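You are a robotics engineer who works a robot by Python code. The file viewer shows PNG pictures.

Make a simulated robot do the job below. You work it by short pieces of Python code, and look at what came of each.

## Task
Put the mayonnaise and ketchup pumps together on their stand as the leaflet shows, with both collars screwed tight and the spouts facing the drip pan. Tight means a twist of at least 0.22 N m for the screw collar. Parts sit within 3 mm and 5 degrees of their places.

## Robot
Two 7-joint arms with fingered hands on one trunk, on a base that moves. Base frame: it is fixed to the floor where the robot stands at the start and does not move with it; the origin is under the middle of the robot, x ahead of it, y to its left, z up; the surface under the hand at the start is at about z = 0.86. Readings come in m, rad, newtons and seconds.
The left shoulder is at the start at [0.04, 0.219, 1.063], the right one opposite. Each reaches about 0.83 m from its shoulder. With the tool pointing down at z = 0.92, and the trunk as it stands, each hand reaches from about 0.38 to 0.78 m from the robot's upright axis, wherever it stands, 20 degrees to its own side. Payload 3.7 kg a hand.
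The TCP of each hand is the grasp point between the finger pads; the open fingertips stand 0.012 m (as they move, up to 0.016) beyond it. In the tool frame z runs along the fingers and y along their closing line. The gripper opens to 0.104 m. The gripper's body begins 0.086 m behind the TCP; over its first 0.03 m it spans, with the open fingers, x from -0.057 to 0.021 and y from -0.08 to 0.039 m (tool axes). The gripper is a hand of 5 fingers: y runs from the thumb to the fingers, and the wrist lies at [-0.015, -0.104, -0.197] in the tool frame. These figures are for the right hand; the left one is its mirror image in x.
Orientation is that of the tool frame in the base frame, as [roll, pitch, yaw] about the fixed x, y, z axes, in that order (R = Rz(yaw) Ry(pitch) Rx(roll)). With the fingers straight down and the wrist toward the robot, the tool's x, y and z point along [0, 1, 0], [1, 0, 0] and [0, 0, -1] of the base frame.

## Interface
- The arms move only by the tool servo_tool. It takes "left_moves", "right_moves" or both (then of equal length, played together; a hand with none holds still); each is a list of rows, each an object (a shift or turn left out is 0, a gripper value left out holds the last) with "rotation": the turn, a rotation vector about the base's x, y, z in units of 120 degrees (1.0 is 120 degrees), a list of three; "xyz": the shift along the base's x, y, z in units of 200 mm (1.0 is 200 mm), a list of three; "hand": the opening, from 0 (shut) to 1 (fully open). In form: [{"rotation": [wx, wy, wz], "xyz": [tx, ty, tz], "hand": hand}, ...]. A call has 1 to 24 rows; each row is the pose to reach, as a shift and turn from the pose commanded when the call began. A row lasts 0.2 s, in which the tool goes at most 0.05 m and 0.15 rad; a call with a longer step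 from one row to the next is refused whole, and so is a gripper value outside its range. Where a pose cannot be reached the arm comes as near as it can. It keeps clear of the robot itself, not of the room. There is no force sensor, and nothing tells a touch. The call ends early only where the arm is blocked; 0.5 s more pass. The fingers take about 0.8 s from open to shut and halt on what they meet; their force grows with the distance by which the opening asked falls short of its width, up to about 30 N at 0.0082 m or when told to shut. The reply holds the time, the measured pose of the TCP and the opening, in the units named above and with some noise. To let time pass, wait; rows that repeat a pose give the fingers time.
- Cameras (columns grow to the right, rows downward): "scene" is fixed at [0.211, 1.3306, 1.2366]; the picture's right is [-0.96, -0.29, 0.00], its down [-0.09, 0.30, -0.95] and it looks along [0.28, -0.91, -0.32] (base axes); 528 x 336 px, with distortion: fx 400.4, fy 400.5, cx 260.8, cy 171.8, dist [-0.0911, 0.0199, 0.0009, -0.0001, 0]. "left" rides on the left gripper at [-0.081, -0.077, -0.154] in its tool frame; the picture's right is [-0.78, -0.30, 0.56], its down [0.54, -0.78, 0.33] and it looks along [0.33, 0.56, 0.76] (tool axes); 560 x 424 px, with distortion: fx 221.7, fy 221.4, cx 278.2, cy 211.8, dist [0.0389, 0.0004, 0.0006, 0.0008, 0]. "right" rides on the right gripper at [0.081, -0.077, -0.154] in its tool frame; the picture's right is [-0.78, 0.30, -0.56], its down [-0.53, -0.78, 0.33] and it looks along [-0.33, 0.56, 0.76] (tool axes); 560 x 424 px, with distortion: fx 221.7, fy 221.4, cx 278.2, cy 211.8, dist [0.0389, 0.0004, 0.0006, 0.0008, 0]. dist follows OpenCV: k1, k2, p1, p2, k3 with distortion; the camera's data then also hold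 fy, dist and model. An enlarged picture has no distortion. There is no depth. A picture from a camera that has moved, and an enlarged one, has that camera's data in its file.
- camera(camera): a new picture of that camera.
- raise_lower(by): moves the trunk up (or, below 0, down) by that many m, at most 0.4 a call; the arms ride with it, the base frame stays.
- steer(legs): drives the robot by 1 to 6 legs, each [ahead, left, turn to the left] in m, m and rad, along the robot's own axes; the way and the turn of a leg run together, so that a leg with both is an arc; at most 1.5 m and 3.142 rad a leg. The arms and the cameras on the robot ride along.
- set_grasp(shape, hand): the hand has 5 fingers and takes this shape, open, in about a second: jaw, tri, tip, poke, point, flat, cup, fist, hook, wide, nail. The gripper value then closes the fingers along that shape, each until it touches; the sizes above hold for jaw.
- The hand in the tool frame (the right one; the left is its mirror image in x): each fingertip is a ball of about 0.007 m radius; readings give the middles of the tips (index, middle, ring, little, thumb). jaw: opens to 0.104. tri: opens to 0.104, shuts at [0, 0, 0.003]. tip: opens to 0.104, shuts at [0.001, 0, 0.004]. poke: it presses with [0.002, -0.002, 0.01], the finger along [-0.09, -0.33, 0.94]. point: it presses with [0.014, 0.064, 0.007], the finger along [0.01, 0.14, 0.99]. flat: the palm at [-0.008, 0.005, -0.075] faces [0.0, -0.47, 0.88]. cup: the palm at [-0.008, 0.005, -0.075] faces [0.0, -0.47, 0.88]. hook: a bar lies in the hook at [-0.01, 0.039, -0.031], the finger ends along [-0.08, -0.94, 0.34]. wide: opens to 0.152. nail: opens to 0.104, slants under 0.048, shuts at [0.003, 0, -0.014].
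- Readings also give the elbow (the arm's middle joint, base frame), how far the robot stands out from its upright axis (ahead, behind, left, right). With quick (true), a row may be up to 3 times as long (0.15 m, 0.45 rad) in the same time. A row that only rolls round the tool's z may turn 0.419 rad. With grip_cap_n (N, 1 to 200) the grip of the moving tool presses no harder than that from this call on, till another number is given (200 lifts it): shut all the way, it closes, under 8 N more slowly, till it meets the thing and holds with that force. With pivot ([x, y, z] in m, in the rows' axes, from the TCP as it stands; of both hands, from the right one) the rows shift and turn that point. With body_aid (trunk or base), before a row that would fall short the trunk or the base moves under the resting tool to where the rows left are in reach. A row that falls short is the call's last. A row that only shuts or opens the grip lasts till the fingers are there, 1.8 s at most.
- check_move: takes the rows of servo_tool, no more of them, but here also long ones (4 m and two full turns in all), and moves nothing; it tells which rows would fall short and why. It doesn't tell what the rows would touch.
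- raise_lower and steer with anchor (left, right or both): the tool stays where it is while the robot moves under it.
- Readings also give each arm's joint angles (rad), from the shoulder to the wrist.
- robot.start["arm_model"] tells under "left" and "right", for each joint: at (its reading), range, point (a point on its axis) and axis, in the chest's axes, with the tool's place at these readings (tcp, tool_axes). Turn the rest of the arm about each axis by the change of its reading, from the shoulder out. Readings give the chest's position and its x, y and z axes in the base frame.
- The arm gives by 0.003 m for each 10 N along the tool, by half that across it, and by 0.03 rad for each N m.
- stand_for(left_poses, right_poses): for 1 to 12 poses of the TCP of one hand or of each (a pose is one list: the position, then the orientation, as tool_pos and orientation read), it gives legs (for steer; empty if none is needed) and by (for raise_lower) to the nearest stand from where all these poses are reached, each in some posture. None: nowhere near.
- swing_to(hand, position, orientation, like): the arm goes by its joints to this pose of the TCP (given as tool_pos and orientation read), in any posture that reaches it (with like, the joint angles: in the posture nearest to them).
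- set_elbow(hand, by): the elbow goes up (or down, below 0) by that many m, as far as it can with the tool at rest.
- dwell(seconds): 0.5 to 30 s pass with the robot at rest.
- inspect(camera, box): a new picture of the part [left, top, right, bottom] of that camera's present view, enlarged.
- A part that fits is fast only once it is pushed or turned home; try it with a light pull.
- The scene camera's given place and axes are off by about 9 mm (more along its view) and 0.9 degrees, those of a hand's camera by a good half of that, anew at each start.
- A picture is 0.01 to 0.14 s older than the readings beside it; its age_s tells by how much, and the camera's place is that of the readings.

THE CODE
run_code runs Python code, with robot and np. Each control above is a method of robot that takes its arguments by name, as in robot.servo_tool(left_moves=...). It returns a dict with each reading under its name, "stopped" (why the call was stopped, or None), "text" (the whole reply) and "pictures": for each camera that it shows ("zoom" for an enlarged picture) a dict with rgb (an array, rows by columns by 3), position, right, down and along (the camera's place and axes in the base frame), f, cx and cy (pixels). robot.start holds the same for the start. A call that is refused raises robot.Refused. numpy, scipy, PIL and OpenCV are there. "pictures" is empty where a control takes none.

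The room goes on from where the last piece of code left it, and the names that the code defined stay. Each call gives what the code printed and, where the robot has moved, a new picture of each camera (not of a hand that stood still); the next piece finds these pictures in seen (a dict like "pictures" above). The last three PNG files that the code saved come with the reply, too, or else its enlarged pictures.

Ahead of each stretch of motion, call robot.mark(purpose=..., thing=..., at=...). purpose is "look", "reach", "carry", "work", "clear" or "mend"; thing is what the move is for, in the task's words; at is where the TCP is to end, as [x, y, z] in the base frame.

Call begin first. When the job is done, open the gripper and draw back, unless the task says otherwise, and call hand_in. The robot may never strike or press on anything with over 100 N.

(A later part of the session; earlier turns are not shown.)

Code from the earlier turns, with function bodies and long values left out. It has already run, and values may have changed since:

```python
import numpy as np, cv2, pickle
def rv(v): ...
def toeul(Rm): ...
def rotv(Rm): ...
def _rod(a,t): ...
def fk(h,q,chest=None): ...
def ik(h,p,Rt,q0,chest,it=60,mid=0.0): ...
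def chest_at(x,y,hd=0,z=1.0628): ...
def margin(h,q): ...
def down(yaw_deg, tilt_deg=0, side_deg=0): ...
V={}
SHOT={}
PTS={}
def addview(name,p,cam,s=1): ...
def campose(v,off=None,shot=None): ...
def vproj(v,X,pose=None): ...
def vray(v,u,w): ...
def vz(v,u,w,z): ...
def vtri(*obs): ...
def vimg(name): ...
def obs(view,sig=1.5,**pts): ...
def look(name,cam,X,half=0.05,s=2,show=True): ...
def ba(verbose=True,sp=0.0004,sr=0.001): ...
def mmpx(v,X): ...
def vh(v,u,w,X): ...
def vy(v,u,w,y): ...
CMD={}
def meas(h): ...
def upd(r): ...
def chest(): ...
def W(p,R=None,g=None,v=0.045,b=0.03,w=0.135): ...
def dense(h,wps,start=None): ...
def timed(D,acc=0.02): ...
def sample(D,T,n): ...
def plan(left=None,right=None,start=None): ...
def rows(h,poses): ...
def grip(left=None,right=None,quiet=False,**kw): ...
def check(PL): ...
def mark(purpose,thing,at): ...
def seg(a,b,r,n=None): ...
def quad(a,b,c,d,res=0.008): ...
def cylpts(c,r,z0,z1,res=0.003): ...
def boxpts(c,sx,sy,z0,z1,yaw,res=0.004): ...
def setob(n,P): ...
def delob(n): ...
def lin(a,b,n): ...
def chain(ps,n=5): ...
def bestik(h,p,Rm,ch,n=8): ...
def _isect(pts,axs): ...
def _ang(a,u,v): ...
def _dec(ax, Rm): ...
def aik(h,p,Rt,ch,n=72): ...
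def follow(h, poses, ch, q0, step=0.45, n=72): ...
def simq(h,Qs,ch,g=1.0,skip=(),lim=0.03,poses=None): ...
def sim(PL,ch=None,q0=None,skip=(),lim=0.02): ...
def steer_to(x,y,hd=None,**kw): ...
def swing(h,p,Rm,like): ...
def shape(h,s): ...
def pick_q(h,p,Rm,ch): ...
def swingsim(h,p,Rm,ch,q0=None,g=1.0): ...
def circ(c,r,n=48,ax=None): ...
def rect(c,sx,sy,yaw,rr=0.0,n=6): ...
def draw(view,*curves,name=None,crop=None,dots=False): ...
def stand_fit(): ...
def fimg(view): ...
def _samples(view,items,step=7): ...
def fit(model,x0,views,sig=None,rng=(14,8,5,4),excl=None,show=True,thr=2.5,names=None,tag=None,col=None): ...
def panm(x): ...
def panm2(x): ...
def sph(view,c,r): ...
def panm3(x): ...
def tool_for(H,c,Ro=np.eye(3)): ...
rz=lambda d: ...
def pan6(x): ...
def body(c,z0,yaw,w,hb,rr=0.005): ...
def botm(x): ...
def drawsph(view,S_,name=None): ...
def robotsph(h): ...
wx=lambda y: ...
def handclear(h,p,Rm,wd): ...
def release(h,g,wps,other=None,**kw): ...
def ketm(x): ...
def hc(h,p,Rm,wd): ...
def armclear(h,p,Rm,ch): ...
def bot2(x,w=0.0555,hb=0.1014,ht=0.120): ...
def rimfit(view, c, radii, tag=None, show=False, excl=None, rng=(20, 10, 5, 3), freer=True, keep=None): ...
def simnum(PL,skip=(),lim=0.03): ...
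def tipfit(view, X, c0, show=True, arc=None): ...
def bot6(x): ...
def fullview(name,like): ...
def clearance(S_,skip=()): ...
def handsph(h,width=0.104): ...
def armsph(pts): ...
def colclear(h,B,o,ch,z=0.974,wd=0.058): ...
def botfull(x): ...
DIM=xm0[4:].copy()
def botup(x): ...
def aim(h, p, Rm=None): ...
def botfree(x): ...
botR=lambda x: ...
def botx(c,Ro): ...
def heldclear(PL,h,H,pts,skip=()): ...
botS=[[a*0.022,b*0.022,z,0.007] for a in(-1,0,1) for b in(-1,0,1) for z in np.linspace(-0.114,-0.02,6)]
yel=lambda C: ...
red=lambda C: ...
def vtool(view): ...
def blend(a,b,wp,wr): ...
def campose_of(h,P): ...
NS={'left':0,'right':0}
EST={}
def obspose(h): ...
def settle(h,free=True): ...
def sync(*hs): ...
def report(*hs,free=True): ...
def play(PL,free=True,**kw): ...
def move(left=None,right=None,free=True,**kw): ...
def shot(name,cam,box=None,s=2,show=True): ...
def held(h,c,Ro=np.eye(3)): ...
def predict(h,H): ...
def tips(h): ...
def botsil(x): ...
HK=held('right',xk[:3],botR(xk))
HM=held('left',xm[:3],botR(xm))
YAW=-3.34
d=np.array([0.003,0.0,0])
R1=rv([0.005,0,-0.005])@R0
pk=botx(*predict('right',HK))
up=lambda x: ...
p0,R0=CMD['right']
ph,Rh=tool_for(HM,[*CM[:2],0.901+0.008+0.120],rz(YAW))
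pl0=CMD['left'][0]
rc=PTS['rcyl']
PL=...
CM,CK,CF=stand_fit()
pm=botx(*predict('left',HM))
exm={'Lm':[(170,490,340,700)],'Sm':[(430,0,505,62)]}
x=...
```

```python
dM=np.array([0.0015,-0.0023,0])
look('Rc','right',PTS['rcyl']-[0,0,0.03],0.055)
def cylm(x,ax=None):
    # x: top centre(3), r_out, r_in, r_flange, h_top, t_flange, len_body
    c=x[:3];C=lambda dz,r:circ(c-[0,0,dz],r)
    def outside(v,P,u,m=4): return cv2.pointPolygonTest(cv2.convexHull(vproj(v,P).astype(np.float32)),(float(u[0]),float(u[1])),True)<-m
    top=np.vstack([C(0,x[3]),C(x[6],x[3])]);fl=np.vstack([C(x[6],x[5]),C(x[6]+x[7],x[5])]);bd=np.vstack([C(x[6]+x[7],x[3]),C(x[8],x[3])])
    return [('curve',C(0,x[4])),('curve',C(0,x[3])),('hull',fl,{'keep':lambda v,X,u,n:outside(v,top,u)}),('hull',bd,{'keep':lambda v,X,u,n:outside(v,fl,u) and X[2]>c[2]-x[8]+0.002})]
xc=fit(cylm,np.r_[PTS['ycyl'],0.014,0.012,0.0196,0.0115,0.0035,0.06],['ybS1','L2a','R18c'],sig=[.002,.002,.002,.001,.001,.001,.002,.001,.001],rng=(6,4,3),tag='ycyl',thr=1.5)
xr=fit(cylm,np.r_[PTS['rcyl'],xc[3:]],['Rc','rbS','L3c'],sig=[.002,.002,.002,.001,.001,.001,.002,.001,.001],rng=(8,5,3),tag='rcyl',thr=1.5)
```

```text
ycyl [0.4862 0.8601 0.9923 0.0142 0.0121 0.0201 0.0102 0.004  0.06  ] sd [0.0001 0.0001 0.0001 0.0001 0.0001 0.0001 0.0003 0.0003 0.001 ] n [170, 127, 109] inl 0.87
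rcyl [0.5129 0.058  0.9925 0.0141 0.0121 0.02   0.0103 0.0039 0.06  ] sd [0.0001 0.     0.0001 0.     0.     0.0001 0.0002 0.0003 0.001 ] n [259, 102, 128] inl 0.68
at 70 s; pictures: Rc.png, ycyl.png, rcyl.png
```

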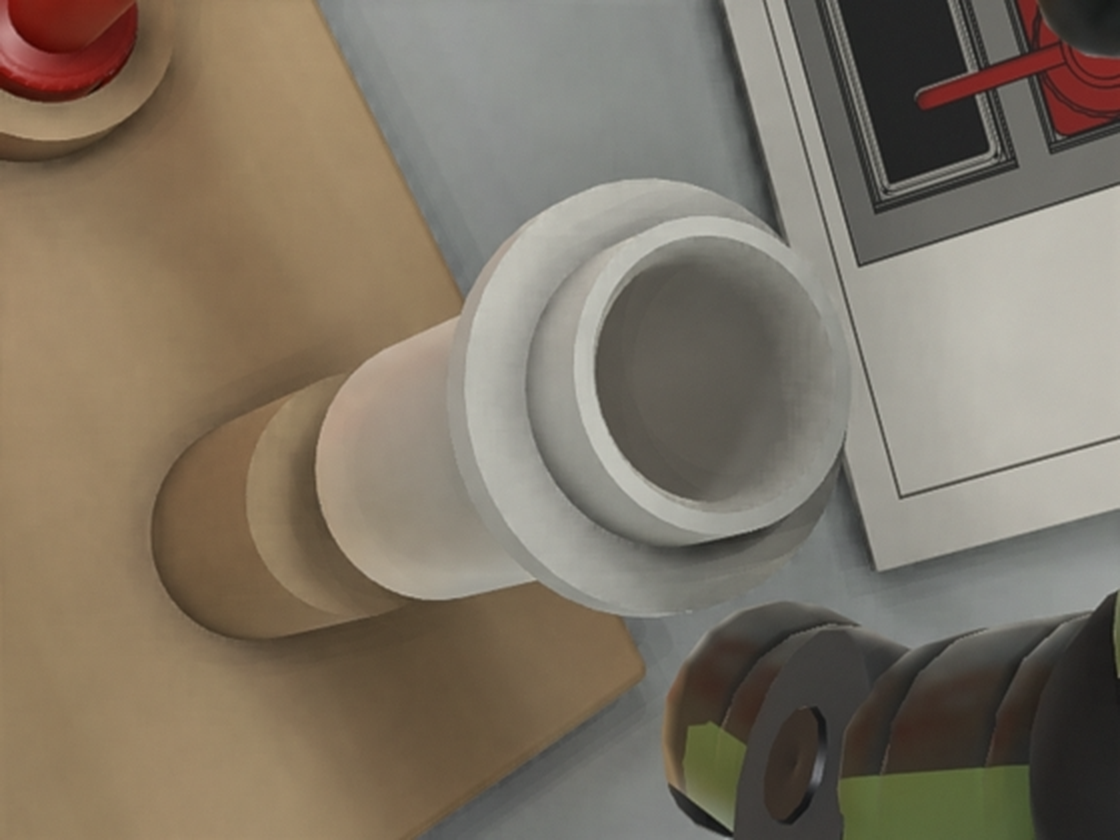

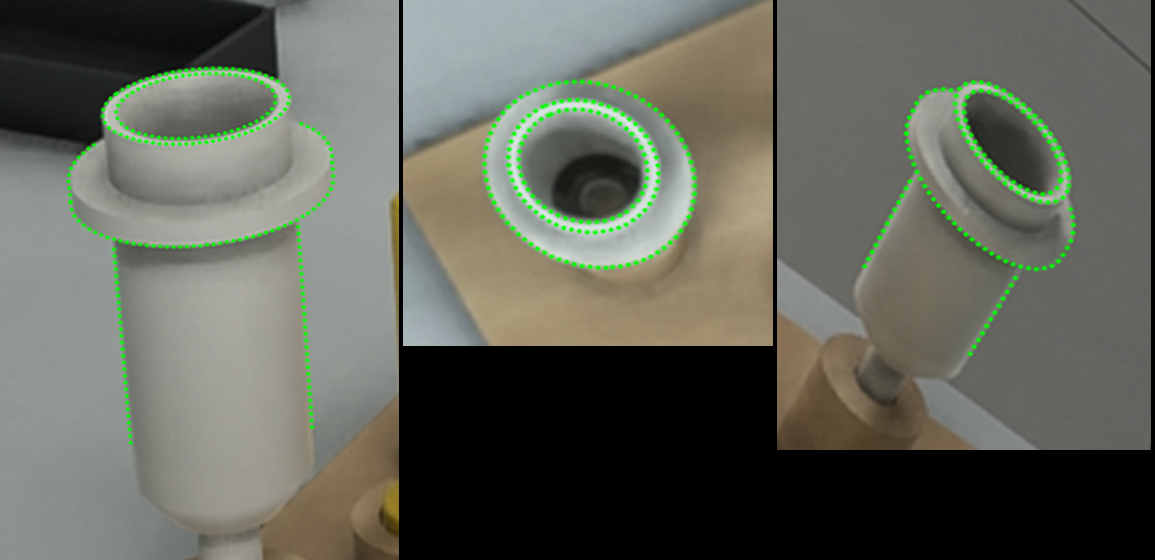

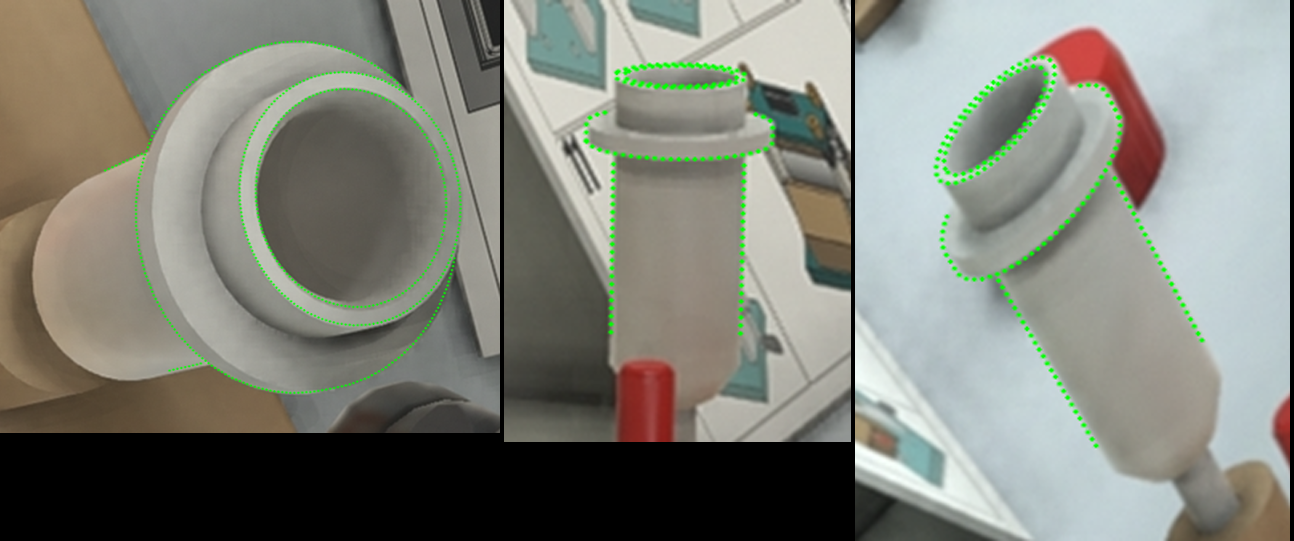

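```python
CD=np.array([0.0141,0.0121,0.020,0.0102,0.004,0.062])
def cyl3(x): return cylm(np.r_[x[:3],CD])
shk=V['Rc']['shot'];keep=SHOT.pop(shk,None)
x=fit(cyl3,xr[:3],['Rc'],sig=[.003,.003,.003],rng=(8,5,3),show=False,thr=1.5)
if keep is not None: SHOT[shk]=keep
print(EST['right'][0],CMD['right'][0])
def rebase(h): CMD[h]=(EST[h][0].copy(),CMD[h][1]);NS[h]=1
rebase('right')
gC=np.array([x[0],x[1],0.5*(x[2]+0.9925)-0.0125+0.0035])
p0,R0=CMD['left']
mark('carry','mayonnaise bottle',p0+dM+[0,0,-0.0395])
move(left=[W(p0+dM+[0,0,-0.004],v=0.006,b=0.002),W(p0+dM+[0,0,-0.033],v=0.012,b=0),W(p0+dM+[0,0,-0.0395],v=0.005)],right=[W(gC+[0,0,0.02],g=0.54,v=0.015),W(gC,v=0.01)],free=False)
look('Sm','scene',CM+[0,0,0.03],0.13);look('Rc','right',xr[:3]-[0,0,0.02],0.055,show=False)
pm=botx(*predict('left',HM))
x=fit(up,pm,['Sm'],sig=[.002,.001,.002,.01,.015,.03],rng=(10,6,4),tag='mayo',col=yel,thr=3,show=False);print(np.degrees(x[3:]),'foot',(x[:3]+botR(x)@[0,0,-0.12]-CM)*1000)
x=fit(cyl3,xr[:3],['Rc'],sig=[.003,.003,.003],rng=(12,8,5,3),tag='rcyl',thr=1.5);print('in tool',held('right',x)[0])
```

```text
fit [0.5122 0.0587 0.994 ] sd [0.0001 0.     0.0002] n [392] inl 0.78
[0.5122 0.06   1.0312] [0.5123 0.0591 1.0275]
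left p [0.5234 0.4792 0.991 ] err mm [-0.7  1.9  0.2] mrad [-1.4  2.4  2.1] w 0.0321 q [ 1.39  0.5  -1.34  1.34  1.84 -1.16 -1.08]
right p [0.5109 0.0582 0.9824] err mm [-1.3 -0.5 -1.9] mrad [ 0.8 -3.4  1.6] w 0.0553 q [ 1.64  1.19 -1.76  1.44  2.01 -0.9  -0.7 ]
mayo [ 0.5238  0.4779  0.9911 -0.0004  0.0006 -0.0158] sd [0.0004 0.001  0.0004 0.0092 0.0052 0.0068] n [85] inl 0.96
[-0.0224  0.0356 -0.9065] foot [  0.3623  -0.0227 -29.8544]
rcyl [0.5114 0.058  0.9932] sd [0.0001 0.     0.0001] n [383] inl 0.69
in tool [-0.0006  0.0002 -0.0108]
at 72 s; pictures: scene, right, left, Sm.png, rcyl.png
```

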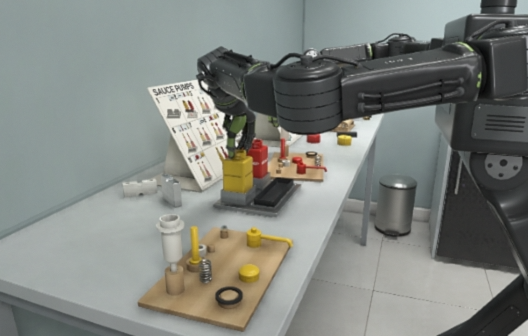

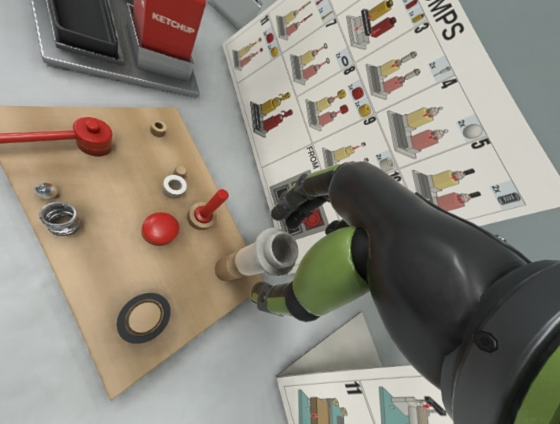

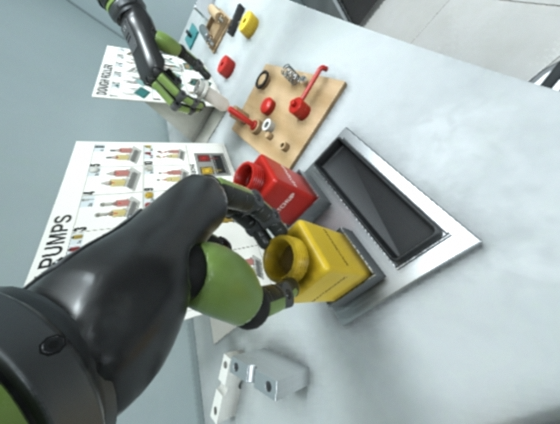

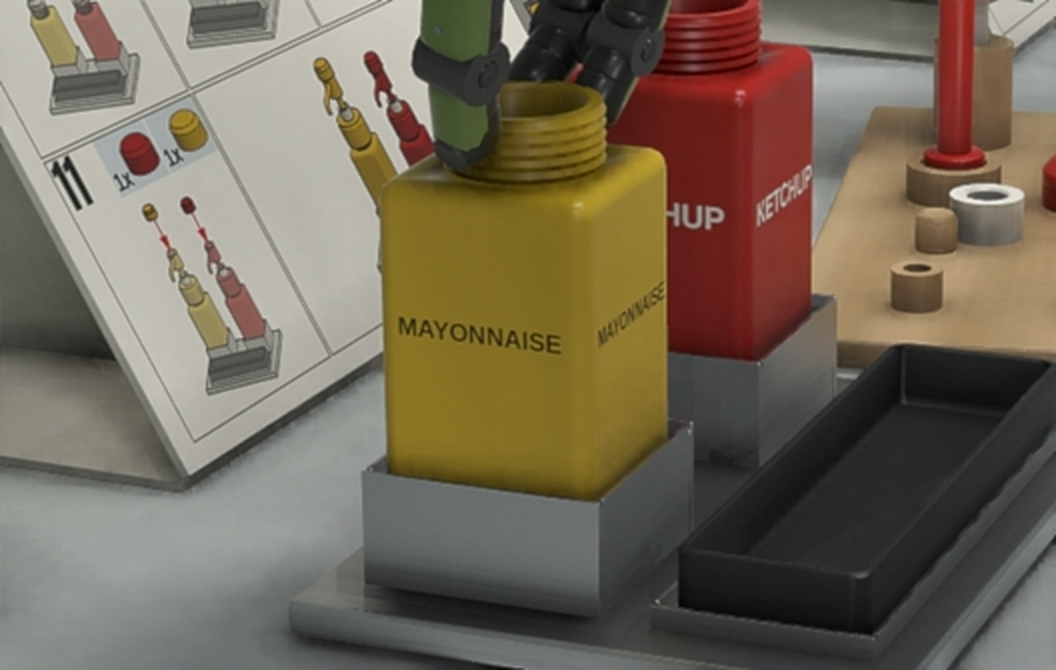

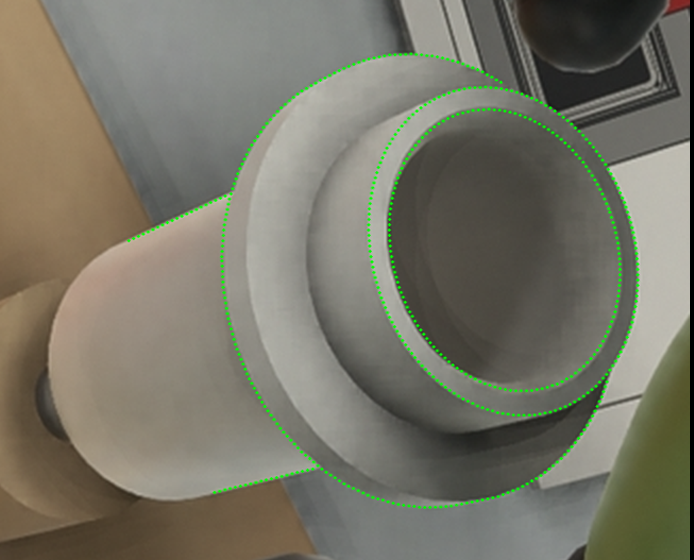

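```python
setob('mbot',boxpts(CM,0.0555,0.0555,0.87,0.973,YAW));setob('mneck',cylpts(CM,0.0195,0.973,0.991));setob('kneck',cylpts(CK,0.0195,0.973,0.991))
pr0,Rr=CMD['right'];pl0,Rl=CMD['left'];pr1=pr0+[0.0003,0,0.0013]
mark('reach','pump body',pr1)
play({'left':[(pl0,Rl,0.0),(pl0,Rl,0.52)],'right':[(pr1,Rr,0.48),(pr1,Rr,0.0)]},grip_cap_n=12,free=False)
look('Rc','right',xr[:3]-[0,0,0.02],0.055,show=False);print(tips('right')[[0,1,4]])
def cyl5(x):
    Rm=rv([x[3],x[4],0]);M=cylm(np.r_[0,0,0,CD]);T=lambda P:P@Rm.T+x[:3]
    def outside(v,P,u,m=4): return cv2.pointPolygonTest(cv2.convexHull(vproj(v,P).astype(np.float32)),(float(u[0]),float(u[1])),True)<-m
    top=T(np.vstack([circ([0,0,0],CD[0]),circ([0,0,-CD[3]],CD[0])]));fl=T(M[2][1]);bd=T(M[3][1])
    return [('curve',T(M[0][1])),('curve',T(M[1][1])),('hull',fl,{'keep':lambda v,X,u,n:outside(v,top,u)}),('hull',bd,{'keep':lambda v,X,u,n:outside(v,fl,u)})]
x=fit(cyl5,np.r_[x,0,0],['Rc'],sig=[.003,.003,.002,.03,.03],rng=(10,6,4,3),tag='rcyl',thr=1.5);print('in tool',held('right',x[:3])[0],np.degrees(x[3:]))
```

```text
left p [0.5237 0.4783 0.99  ] err mm [-0.4  1.  -0.9] mrad [-0.7  4.2  1.5] w 0.0546 q [ 1.38  0.5  -1.34  1.34  1.84 -1.16 -1.08]
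right p [0.5122 0.0589 0.9819] err mm [-0.2  0.2 -3.7] mrad [ 0.3 -4.4  1.6] w 0.032 q [ 1.64  1.19 -1.76  1.44  2.01 -0.9  -0.69]
right tips tool [[0.0085, 0.0225, 0.0042], [-0.0083, 0.0239, 0.0036], [-0.0001, -0.0244, 0.0027]]
[[0.5221 0.0809 0.9777]
 [0.535  0.07   0.9784]
 [0.4951 0.0416 0.9791]]
rcyl [ 0.513   0.0582  0.9921  0.0038 -0.0023] sd [0.0002 0.     0.0002 0.0012 0.0017] n [246] inl 0.76
in tool [-0.0011  0.0001 -0.0102] [ 0.2197 -0.1336]
at 73 s; pictures: scene, right, left, rcyl.png
```

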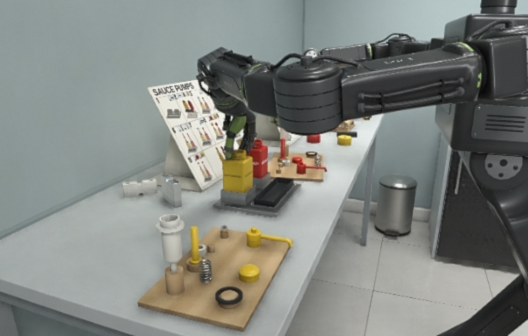

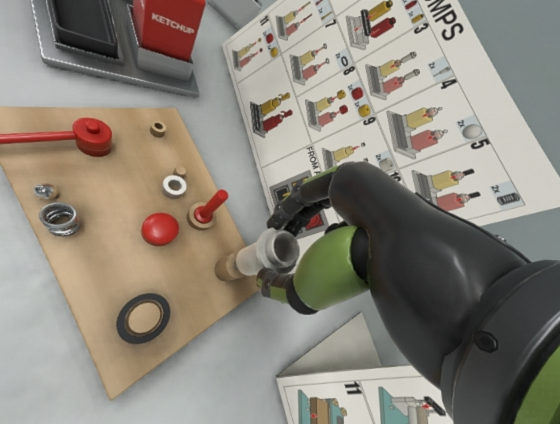

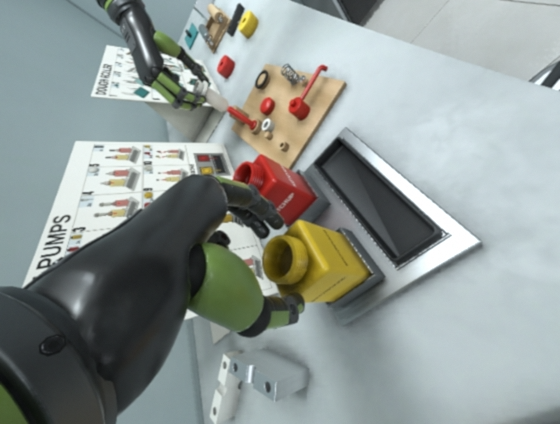

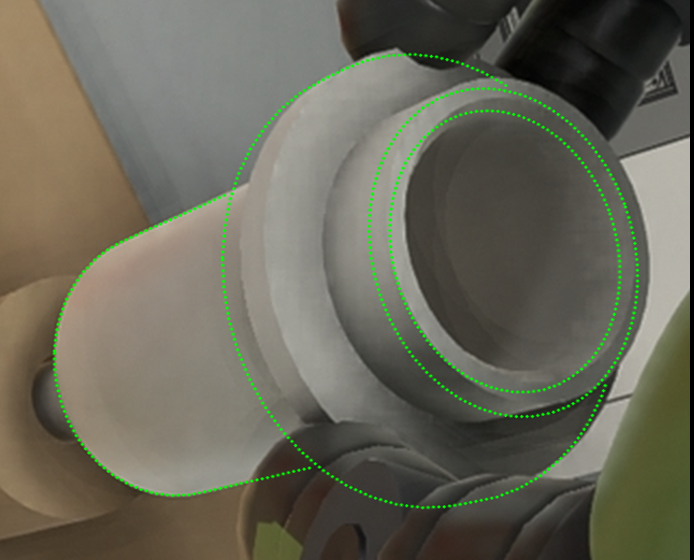

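```python
lib10=r'''
def coarse(model,x,view,R_=30,col=None,ii=(0,1,2),plane=None):
    Sx,uv,n=_samples(view,model(x),step=6);im=fimg(view)
    if col is not None: im=col(im)[...,None]
    gx=cv2.Sobel(im,cv2.CV_32F,1,0,ksize=3).reshape(im.shape)/8;gy=cv2.Sobel(im,cv2.CV_32F,0,1,ksize=3).reshape(im.shape)/8
    sh=np.array([(a,b) for a in range(-R_,R_+1,2) for b in range(-R_,R_+1,2)]);U=np.round(uv[None]+sh[:,None]).astype(int)
    U[...,0]=np.clip(U[...,0],0,im.shape[1]-1);U[...,1]=np.clip(U[...,1],0,im.shape[0]-1)
    g=gx[U[...,1],U[...,0]]*n[None,:,0,None]+gy[U[...,1],U[...,0]]*n[None,:,1,None]
    g=np.linalg.norm(g,axis=2) if col is None else np.maximum(0,-g[...,0])
    sc=np.minimum(g,3.0).mean(1);d=sh[sc.argmax()];x=np.array(x,float);c=x[:3].copy() if plane is None else np.r_[x[:2],plane]
    o,r=vray(view,*(vproj(view,c)[0]+d))
    if plane is None: x[:3]=o+r*np.linalg.norm(c-o)
    else: x[:2]=(o+r*(plane-o[2])/r[2])[:2]
    return x
'''
open('lib10.py','w').write(lib10); exec(lib10)
x=coarse(cyl5,np.r_[x[:3],0,0],'Rc')
x=fit(cyl5,x,['Rc'],sig=[.003,.003,.003,.03,.03],rng=(6,4,3),tag='rcyl',thr=1.5);print('in tool',held('right',x[:3])[0],np.degrees(x[3:]))
look('Sc','scene',x[:3]-[0,0,0.04],0.1);look('Lc','left',x[:3]-[0,0,0.04],0.08)
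```

```text
rcyl [ 0.5149  0.0587  0.9922 -0.0017  0.0123] sd [0.0001 0.     0.0002 0.0013 0.0029] n [375] inl 0.69
in tool [-0.0021  0.0017 -0.0103] [-0.0968  0.705 ]
at 73 s; pictures: rcyl.png, Sc.png, Lc.png
```

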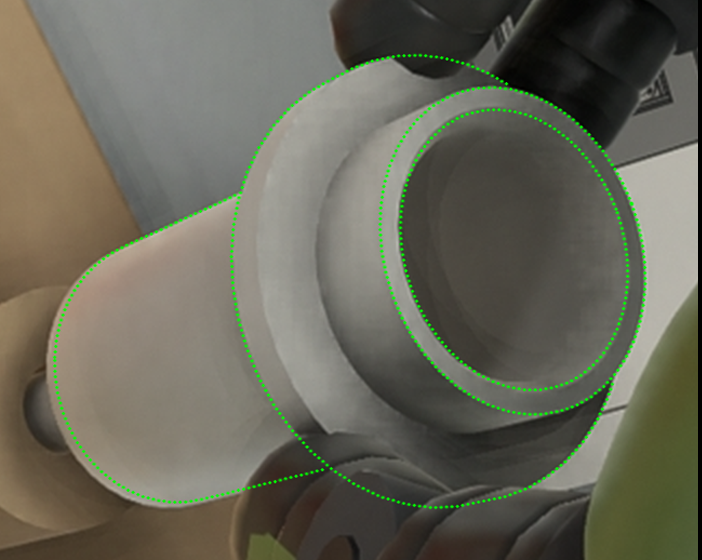

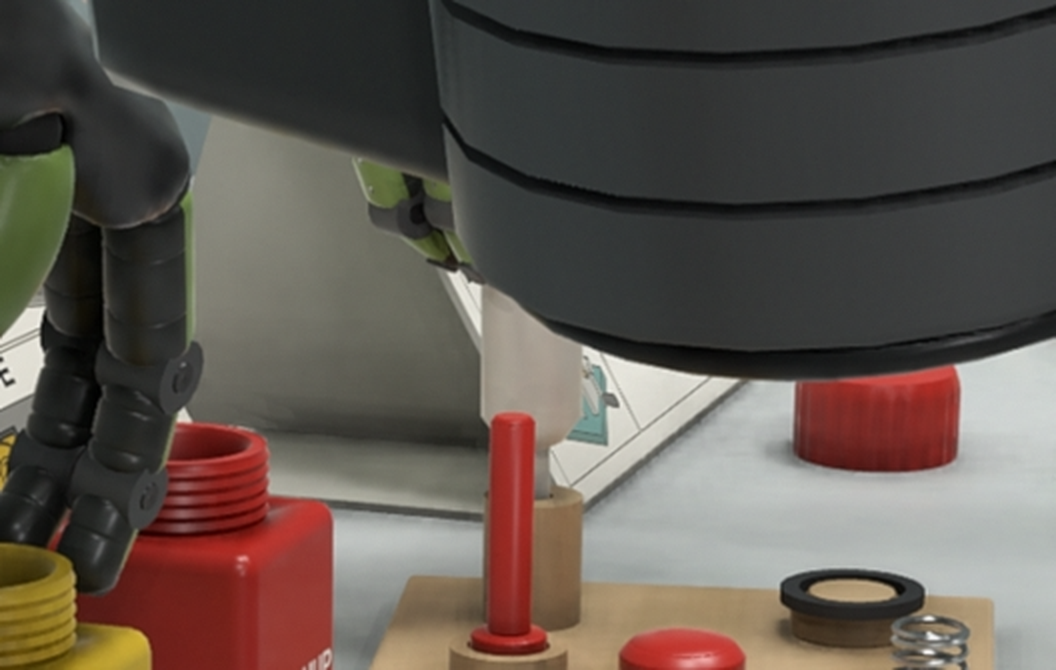

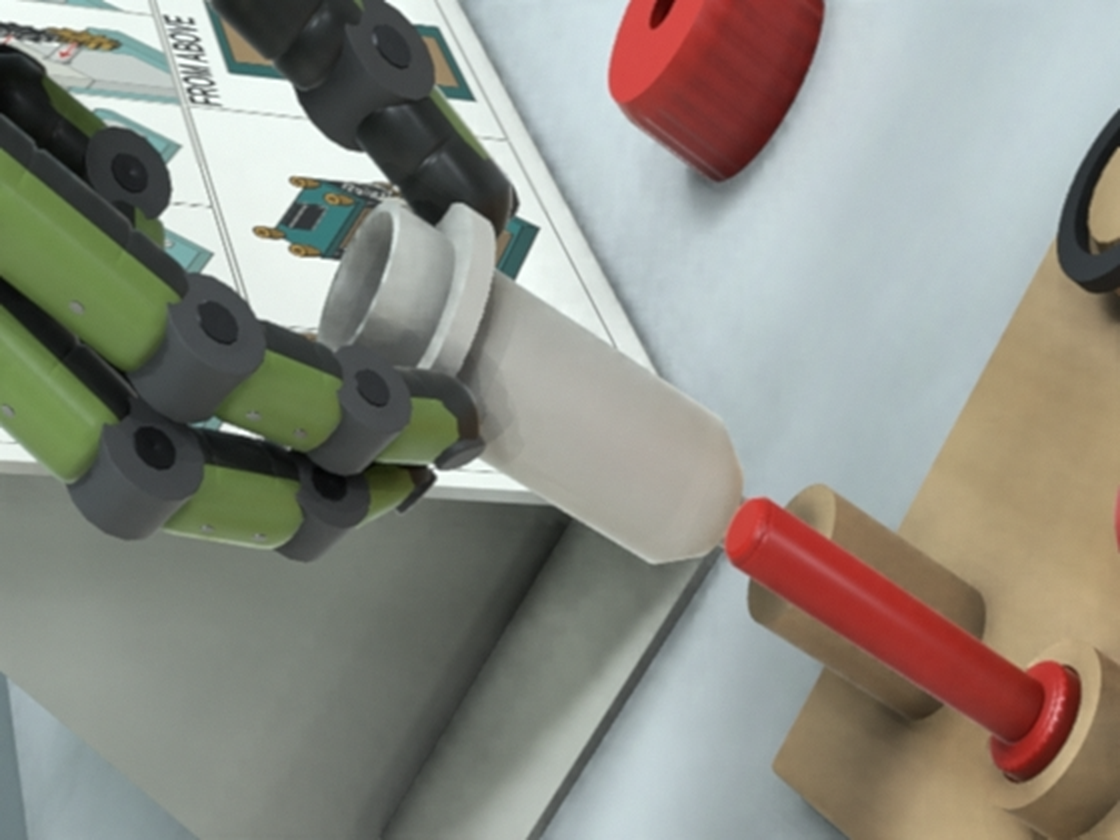

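```python
CD[5]=0.064
cR=lambda x: rv([x[3],x[4],0])
HC=held('right',x[:3],cR(x));CMD['right']=(blend(CMD['right'],EST['right'],0.8,0)[0],CMD['right'][1])
def tool_upright(H,c,Rref):
    # tool pose near Rref that holds the part's axis upright with its origin at c
    z=Rref@H[1][:,2];t=np.cross(z,[0,0,1]);Rt=rv(t/(np.linalg.norm(t)+1e-12)*np.arccos(np.clip(z[2],-1,1)))@Rref
    return np.array(c)-Rt@H[0],Rt
delob('rcyl');setob('rhold',cylpts(xr[:2],0.013,0.87,0.91))
pr0,Rr=CMD['right'];pl0,Rl=CMD['left']
ph,Rh=tool_upright(HC,[*CK[:2],0.991+0.010+0.068],down(40))
yc=xc[:3]
PL=plan(right=[W(pr0+[0,0,0.05],v=0.015,b=0.01),W(pr0+[0,0.02,0.145],v=0.035,b=0.05),W(ph+[0,0,0.072],Rh,v=0.04,b=0.025),W(ph,v=0.02)],
        left=[W(pl0+[0,0,0.06],v=0.025,b=0.03),W(yc+[0,-0.04,0.07],down(-50),b=0.04),W(yc+[0,0,0.03],g=0.54,v=0.02)])
cylS=[[0,0,-z,0.015] for z in(0.03,0.045,0.06)]+[[0,0,-z,0.006] for z in (0.08,0.09,0.1,0.11,0.119)]
sim(PL);check(PL)
heldclear({'right':PL['right'][:-3]},'right',HC,cylS,skip=('rhold',));print([np.round(p[0],3) for p in PL['right'][-7:]])
```

```text
left 18 rows margin 0.79 q [ 1.45  1.25 -1.37  1.29  2.01 -1.22 -0.92] {('hand', 'mbot'): (0.012, 0), ('hand', 'mneck'): (0.006, 0)}
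right 18 rows margin 0.79 q [ 1.71  0.63 -1.61  1.73  1.38 -1.    0.49] {}
  arm-arm 0.314 at 0
18 rows: every row is in reach
right held {'kbot': (0.021, 14), 'kneck': (0.003, 14)}
[array([0.514, 0.29 , 1.13 ]), array([0.514, 0.329, 1.13 ]), array([0.514, 0.358, 1.126]), array([0.514, 0.367, 1.109]), array([0.514, 0.367, 1.09 ]), array([0.514, 0.367, 1.071]), array([0.514, 0.367, 1.059])]
at 73 s; pictures: scene
```

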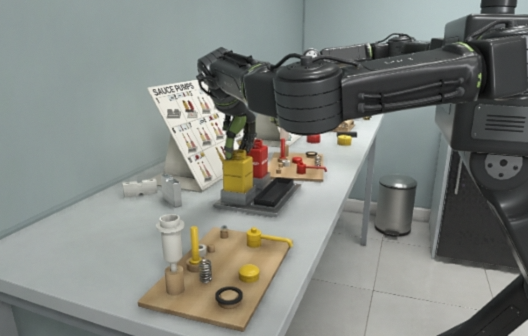

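```python
mark('carry','pump body',ph-[0,0,0.064])
play(PL)
c,Ro=predict('right',HC)
look('Rc','right',c-[0,0,0.045],0.075);look('Sc','scene',c-[0,0,0.05],0.1);look('Lc','left',c-[0,0,0.05],0.09)
```

```text
left p [0.4862 0.8602 1.0218] err mm [-0.   0.1 -1. ] mrad [-0.9  2.1 -5.6] w 0.0552 q [ 1.4   1.24 -1.29  1.3   1.98 -1.24 -0.9 ]
right p [0.5151 0.3669 1.059 ] err mm [1.  0.2 0.5] mrad [ 3.  -0.6 -1.2] w 0.0309 q [ 1.89  0.62 -1.85  1.73  1.5  -0.84  0.5 ]
Traceback (most recent call last):
  File "code89", line 4, in <module>
    look('Rc','right',c-[0,0,0.045],0.075);look('Sc','scene',c-[0,0,0.05],0.1);look('Lc','left',c-[0,0,0.05],0.09)
                                                                               ~~~~^^^^^^^^^^^^^^^^^^^^^^^^^^^^^^^
Refused: -55 is not a number from 0 to 424
at 78 s; pictures: scene, right, left, Rc.png, Sc.png
```

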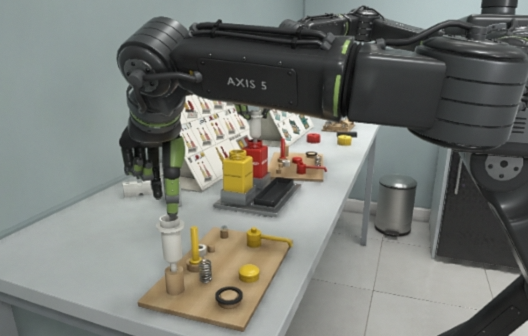

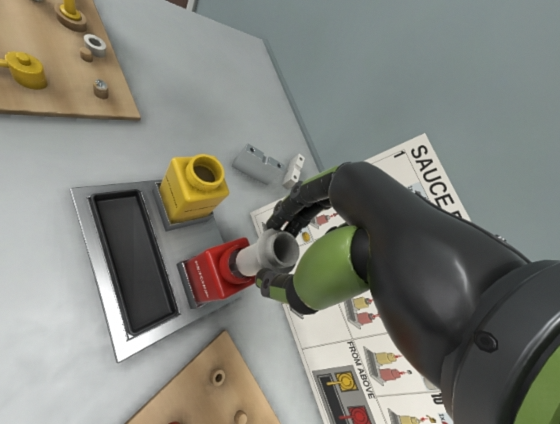

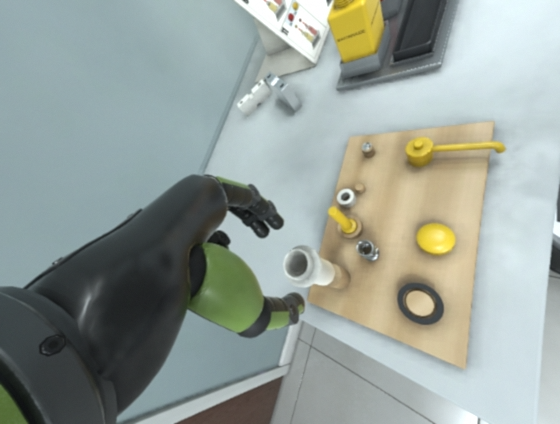

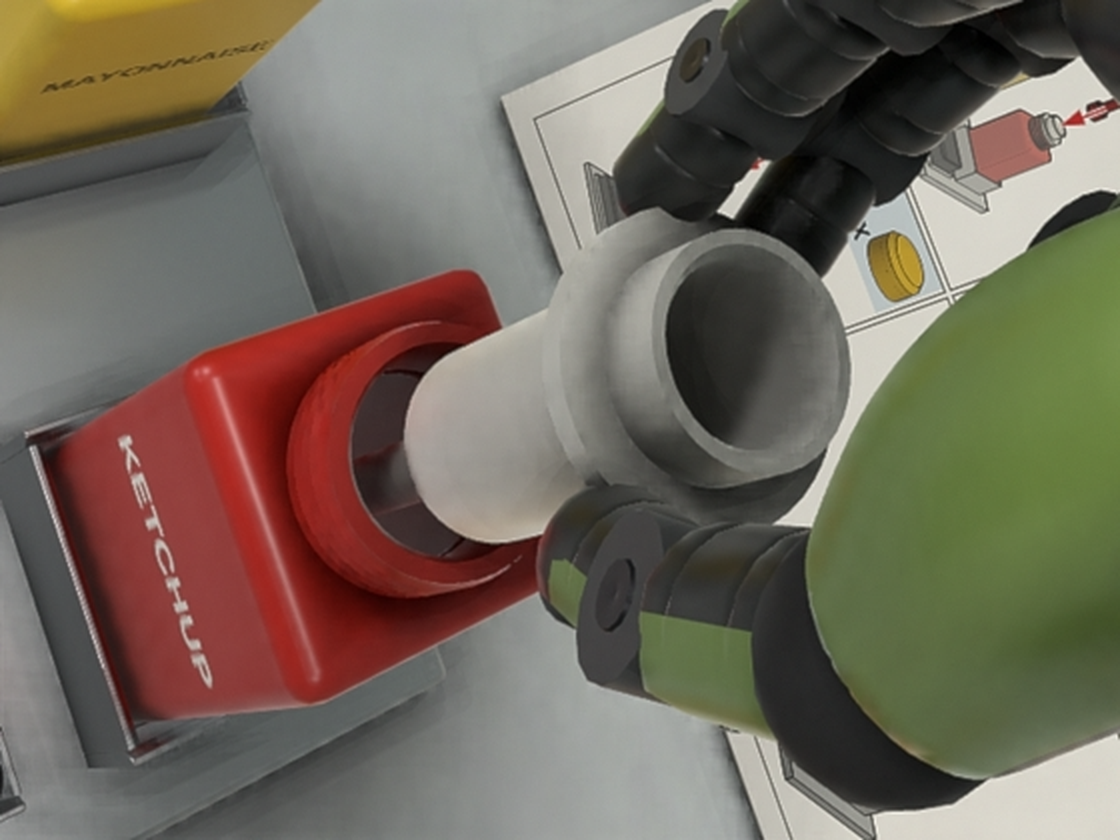

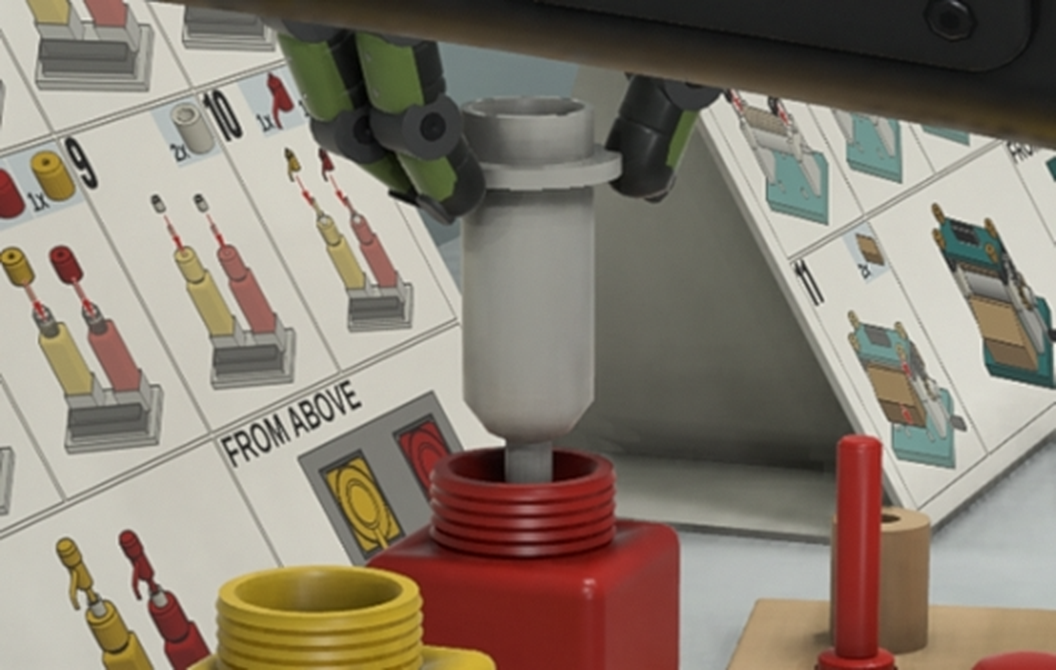

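```python
def neckm(x): return [('curve',circ(x[:3],DIM[3])),('curve',circ(x[:3],DIM[4]))]
exn={'Rc':[(400,330,560,545)],'Sc':[(490,400,570,490)]}
n0=np.r_[CK[:2],0.991]
nR=fit(lambda y:neckm(np.r_[y,0.991]),n0[:2],['Rc'],sig=[.002,.002],rng=(6,4,3),excl=exn,tag='n1',thr=1.5)
nS=fit(neckm,n0,['Sc'],sig=[.002,.0005,.002],rng=(6,4,3),excl=exn,tag='n2',thr=1.5)
exc={'Rc':[(535,480,800,700),(610,130,870,225)],'Sc':[(380,100,488,225),(605,100,700,200)]}
x=coarse(cyl5,np.r_[c,0,0],'Rc')
xR=fit(cyl5,x,['Rc'],sig=[.003,.003,.001,.03,.03],rng=(6,4,3),tag='rcyl',thr=1.5,excl=exc,show=False)
xB=fit(cyl5,xR,['Rc','Sc'],sig=[.003,.003,.003,.03,.03],rng=(8,6,4,3),tag='rcyl',thr=1.5,excl=exc)
for x in (xR,xB): print('bottom',(x[:3]+cR(x)@[0,0,-0.064]-np.r_[nR,0.991])*1000,np.degrees(x[3:]))
print(nR,nS)
look('Lc','left',yc-[0,0,0.02],0.055,show=False)
xy=fit(cyl3,coarse(cyl3,yc,'Lc'),['Lc'],sig=[.003,.003,.003],rng=(6,4,3),thr=1.5,show=False);print(xy,yc)
```

```text
n1 [0.5179 0.3669] sd [0.0001 0.    ] n [123] inl 0.86
n2 [0.5178 0.3663 0.9911] sd [0.0003 0.0005 0.0002] n [51] inl 0.82
rcyl [ 0.5168  0.3661  1.0696 -0.0005 -0.0048] sd [0.0002 0.     0.0002 0.0013 0.0015] n [277] inl 0.83
rcyl [ 0.517   0.366   1.0693 -0.0013 -0.0016] sd [0.0001 0.     0.0001 0.0014 0.0015] n [272, 150] inl 0.67
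bottom [-0.7724 -0.856  14.5976] [-0.031  -0.2736]
bottom [-0.7672 -0.9385 14.2861] [-0.0725 -0.0913]
[0.5179 0.3669] [0.5178 0.3663 0.9911]
fit [0.4852 0.8599 0.9935] sd [0.0001 0.     0.0002] n [367] inl 0.82
[0.4852 0.8599 0.9935] [0.4862 0.8601 0.9923]
at 78 s; pictures: n1.png, n2.png, rcyl.png
```

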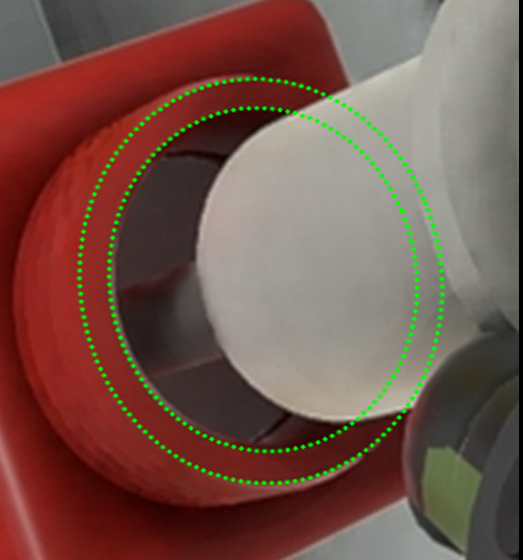

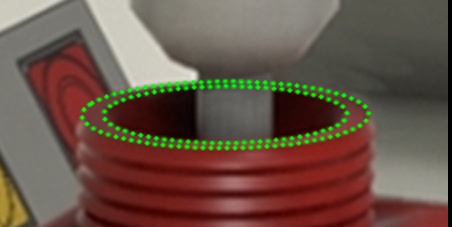

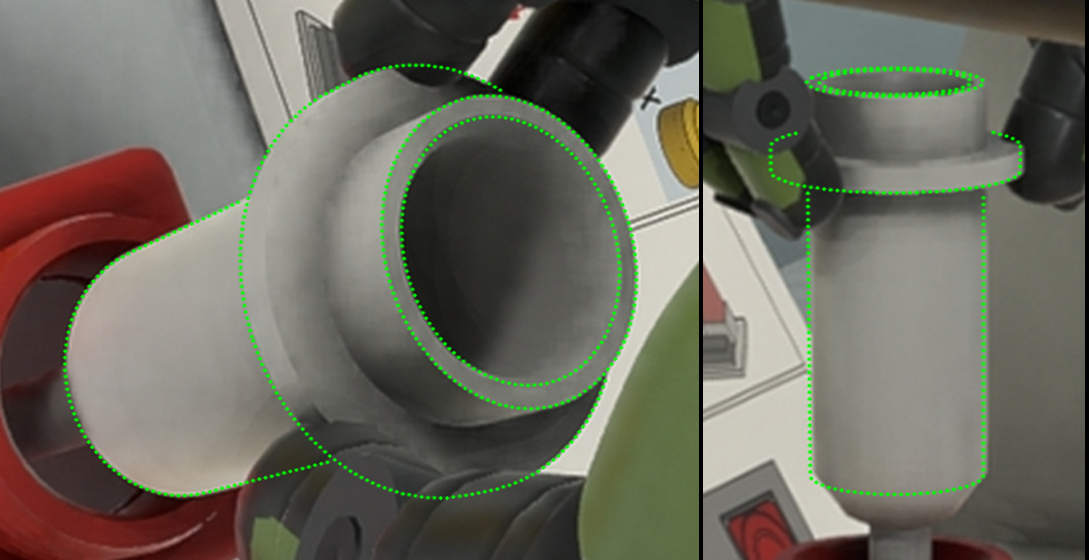

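```python
NK=np.array([0.5178,0.3666,0.991])
pr0,Rr=CMD['right'];d=np.array([0.0010,0.0007,0])
gl=np.array([0.4856,0.8600,0.9838]);gl=CMD['left'][0]+(gl-EST['left'][0])
mark('carry','pump body',pr0+d+[0,0,-0.0625])
move(right=[W(pr0+d+[0,0,-0.01],v=0.012,b=0.003),W(pr0+d+[0,0,-0.055],v=0.018,b=0),W(pr0+d+[0,0,-0.0625],v=0.005)],left=[W(gl,v=0.012)])
look('Sc','scene',NK,0.1);look('Lc','left',yc-[0,0,0.02],0.055,show=False)
xy=fit(cyl3,coarse(cyl3,yc,'Lc'),['Lc'],sig=[.003,.003,.003],rng=(6,4,3),thr=1.5,tag='ycyl');print('in tool',held('left',xy)[0])
look('Sy','scene',yc,0.1)
```

```text
left p [0.4852 0.8601 0.984 ] err mm [-0.8  0.2 -0.2] mrad [-0.5  1.8 -5. ] w 0.0552 q [ 1.31  1.24 -1.3   1.3   2.   -1.16 -0.95]
right p [0.5157 0.3681 0.9962] err mm [-0.3  1.  -0.3] mrad [ 0.5  0.4 -1.1] w 0.0307 q [ 1.78  0.6  -1.92  1.73  1.34 -0.74  0.58]
ycyl [0.4854 0.8597 0.993 ] sd [0.0001 0.     0.0002] n [379] inl 0.75
in tool [-0.0001  0.0004 -0.009 ]
at 80 s; pictures: scene, right, left, Sc.png, ycyl.png, Sy.png
```

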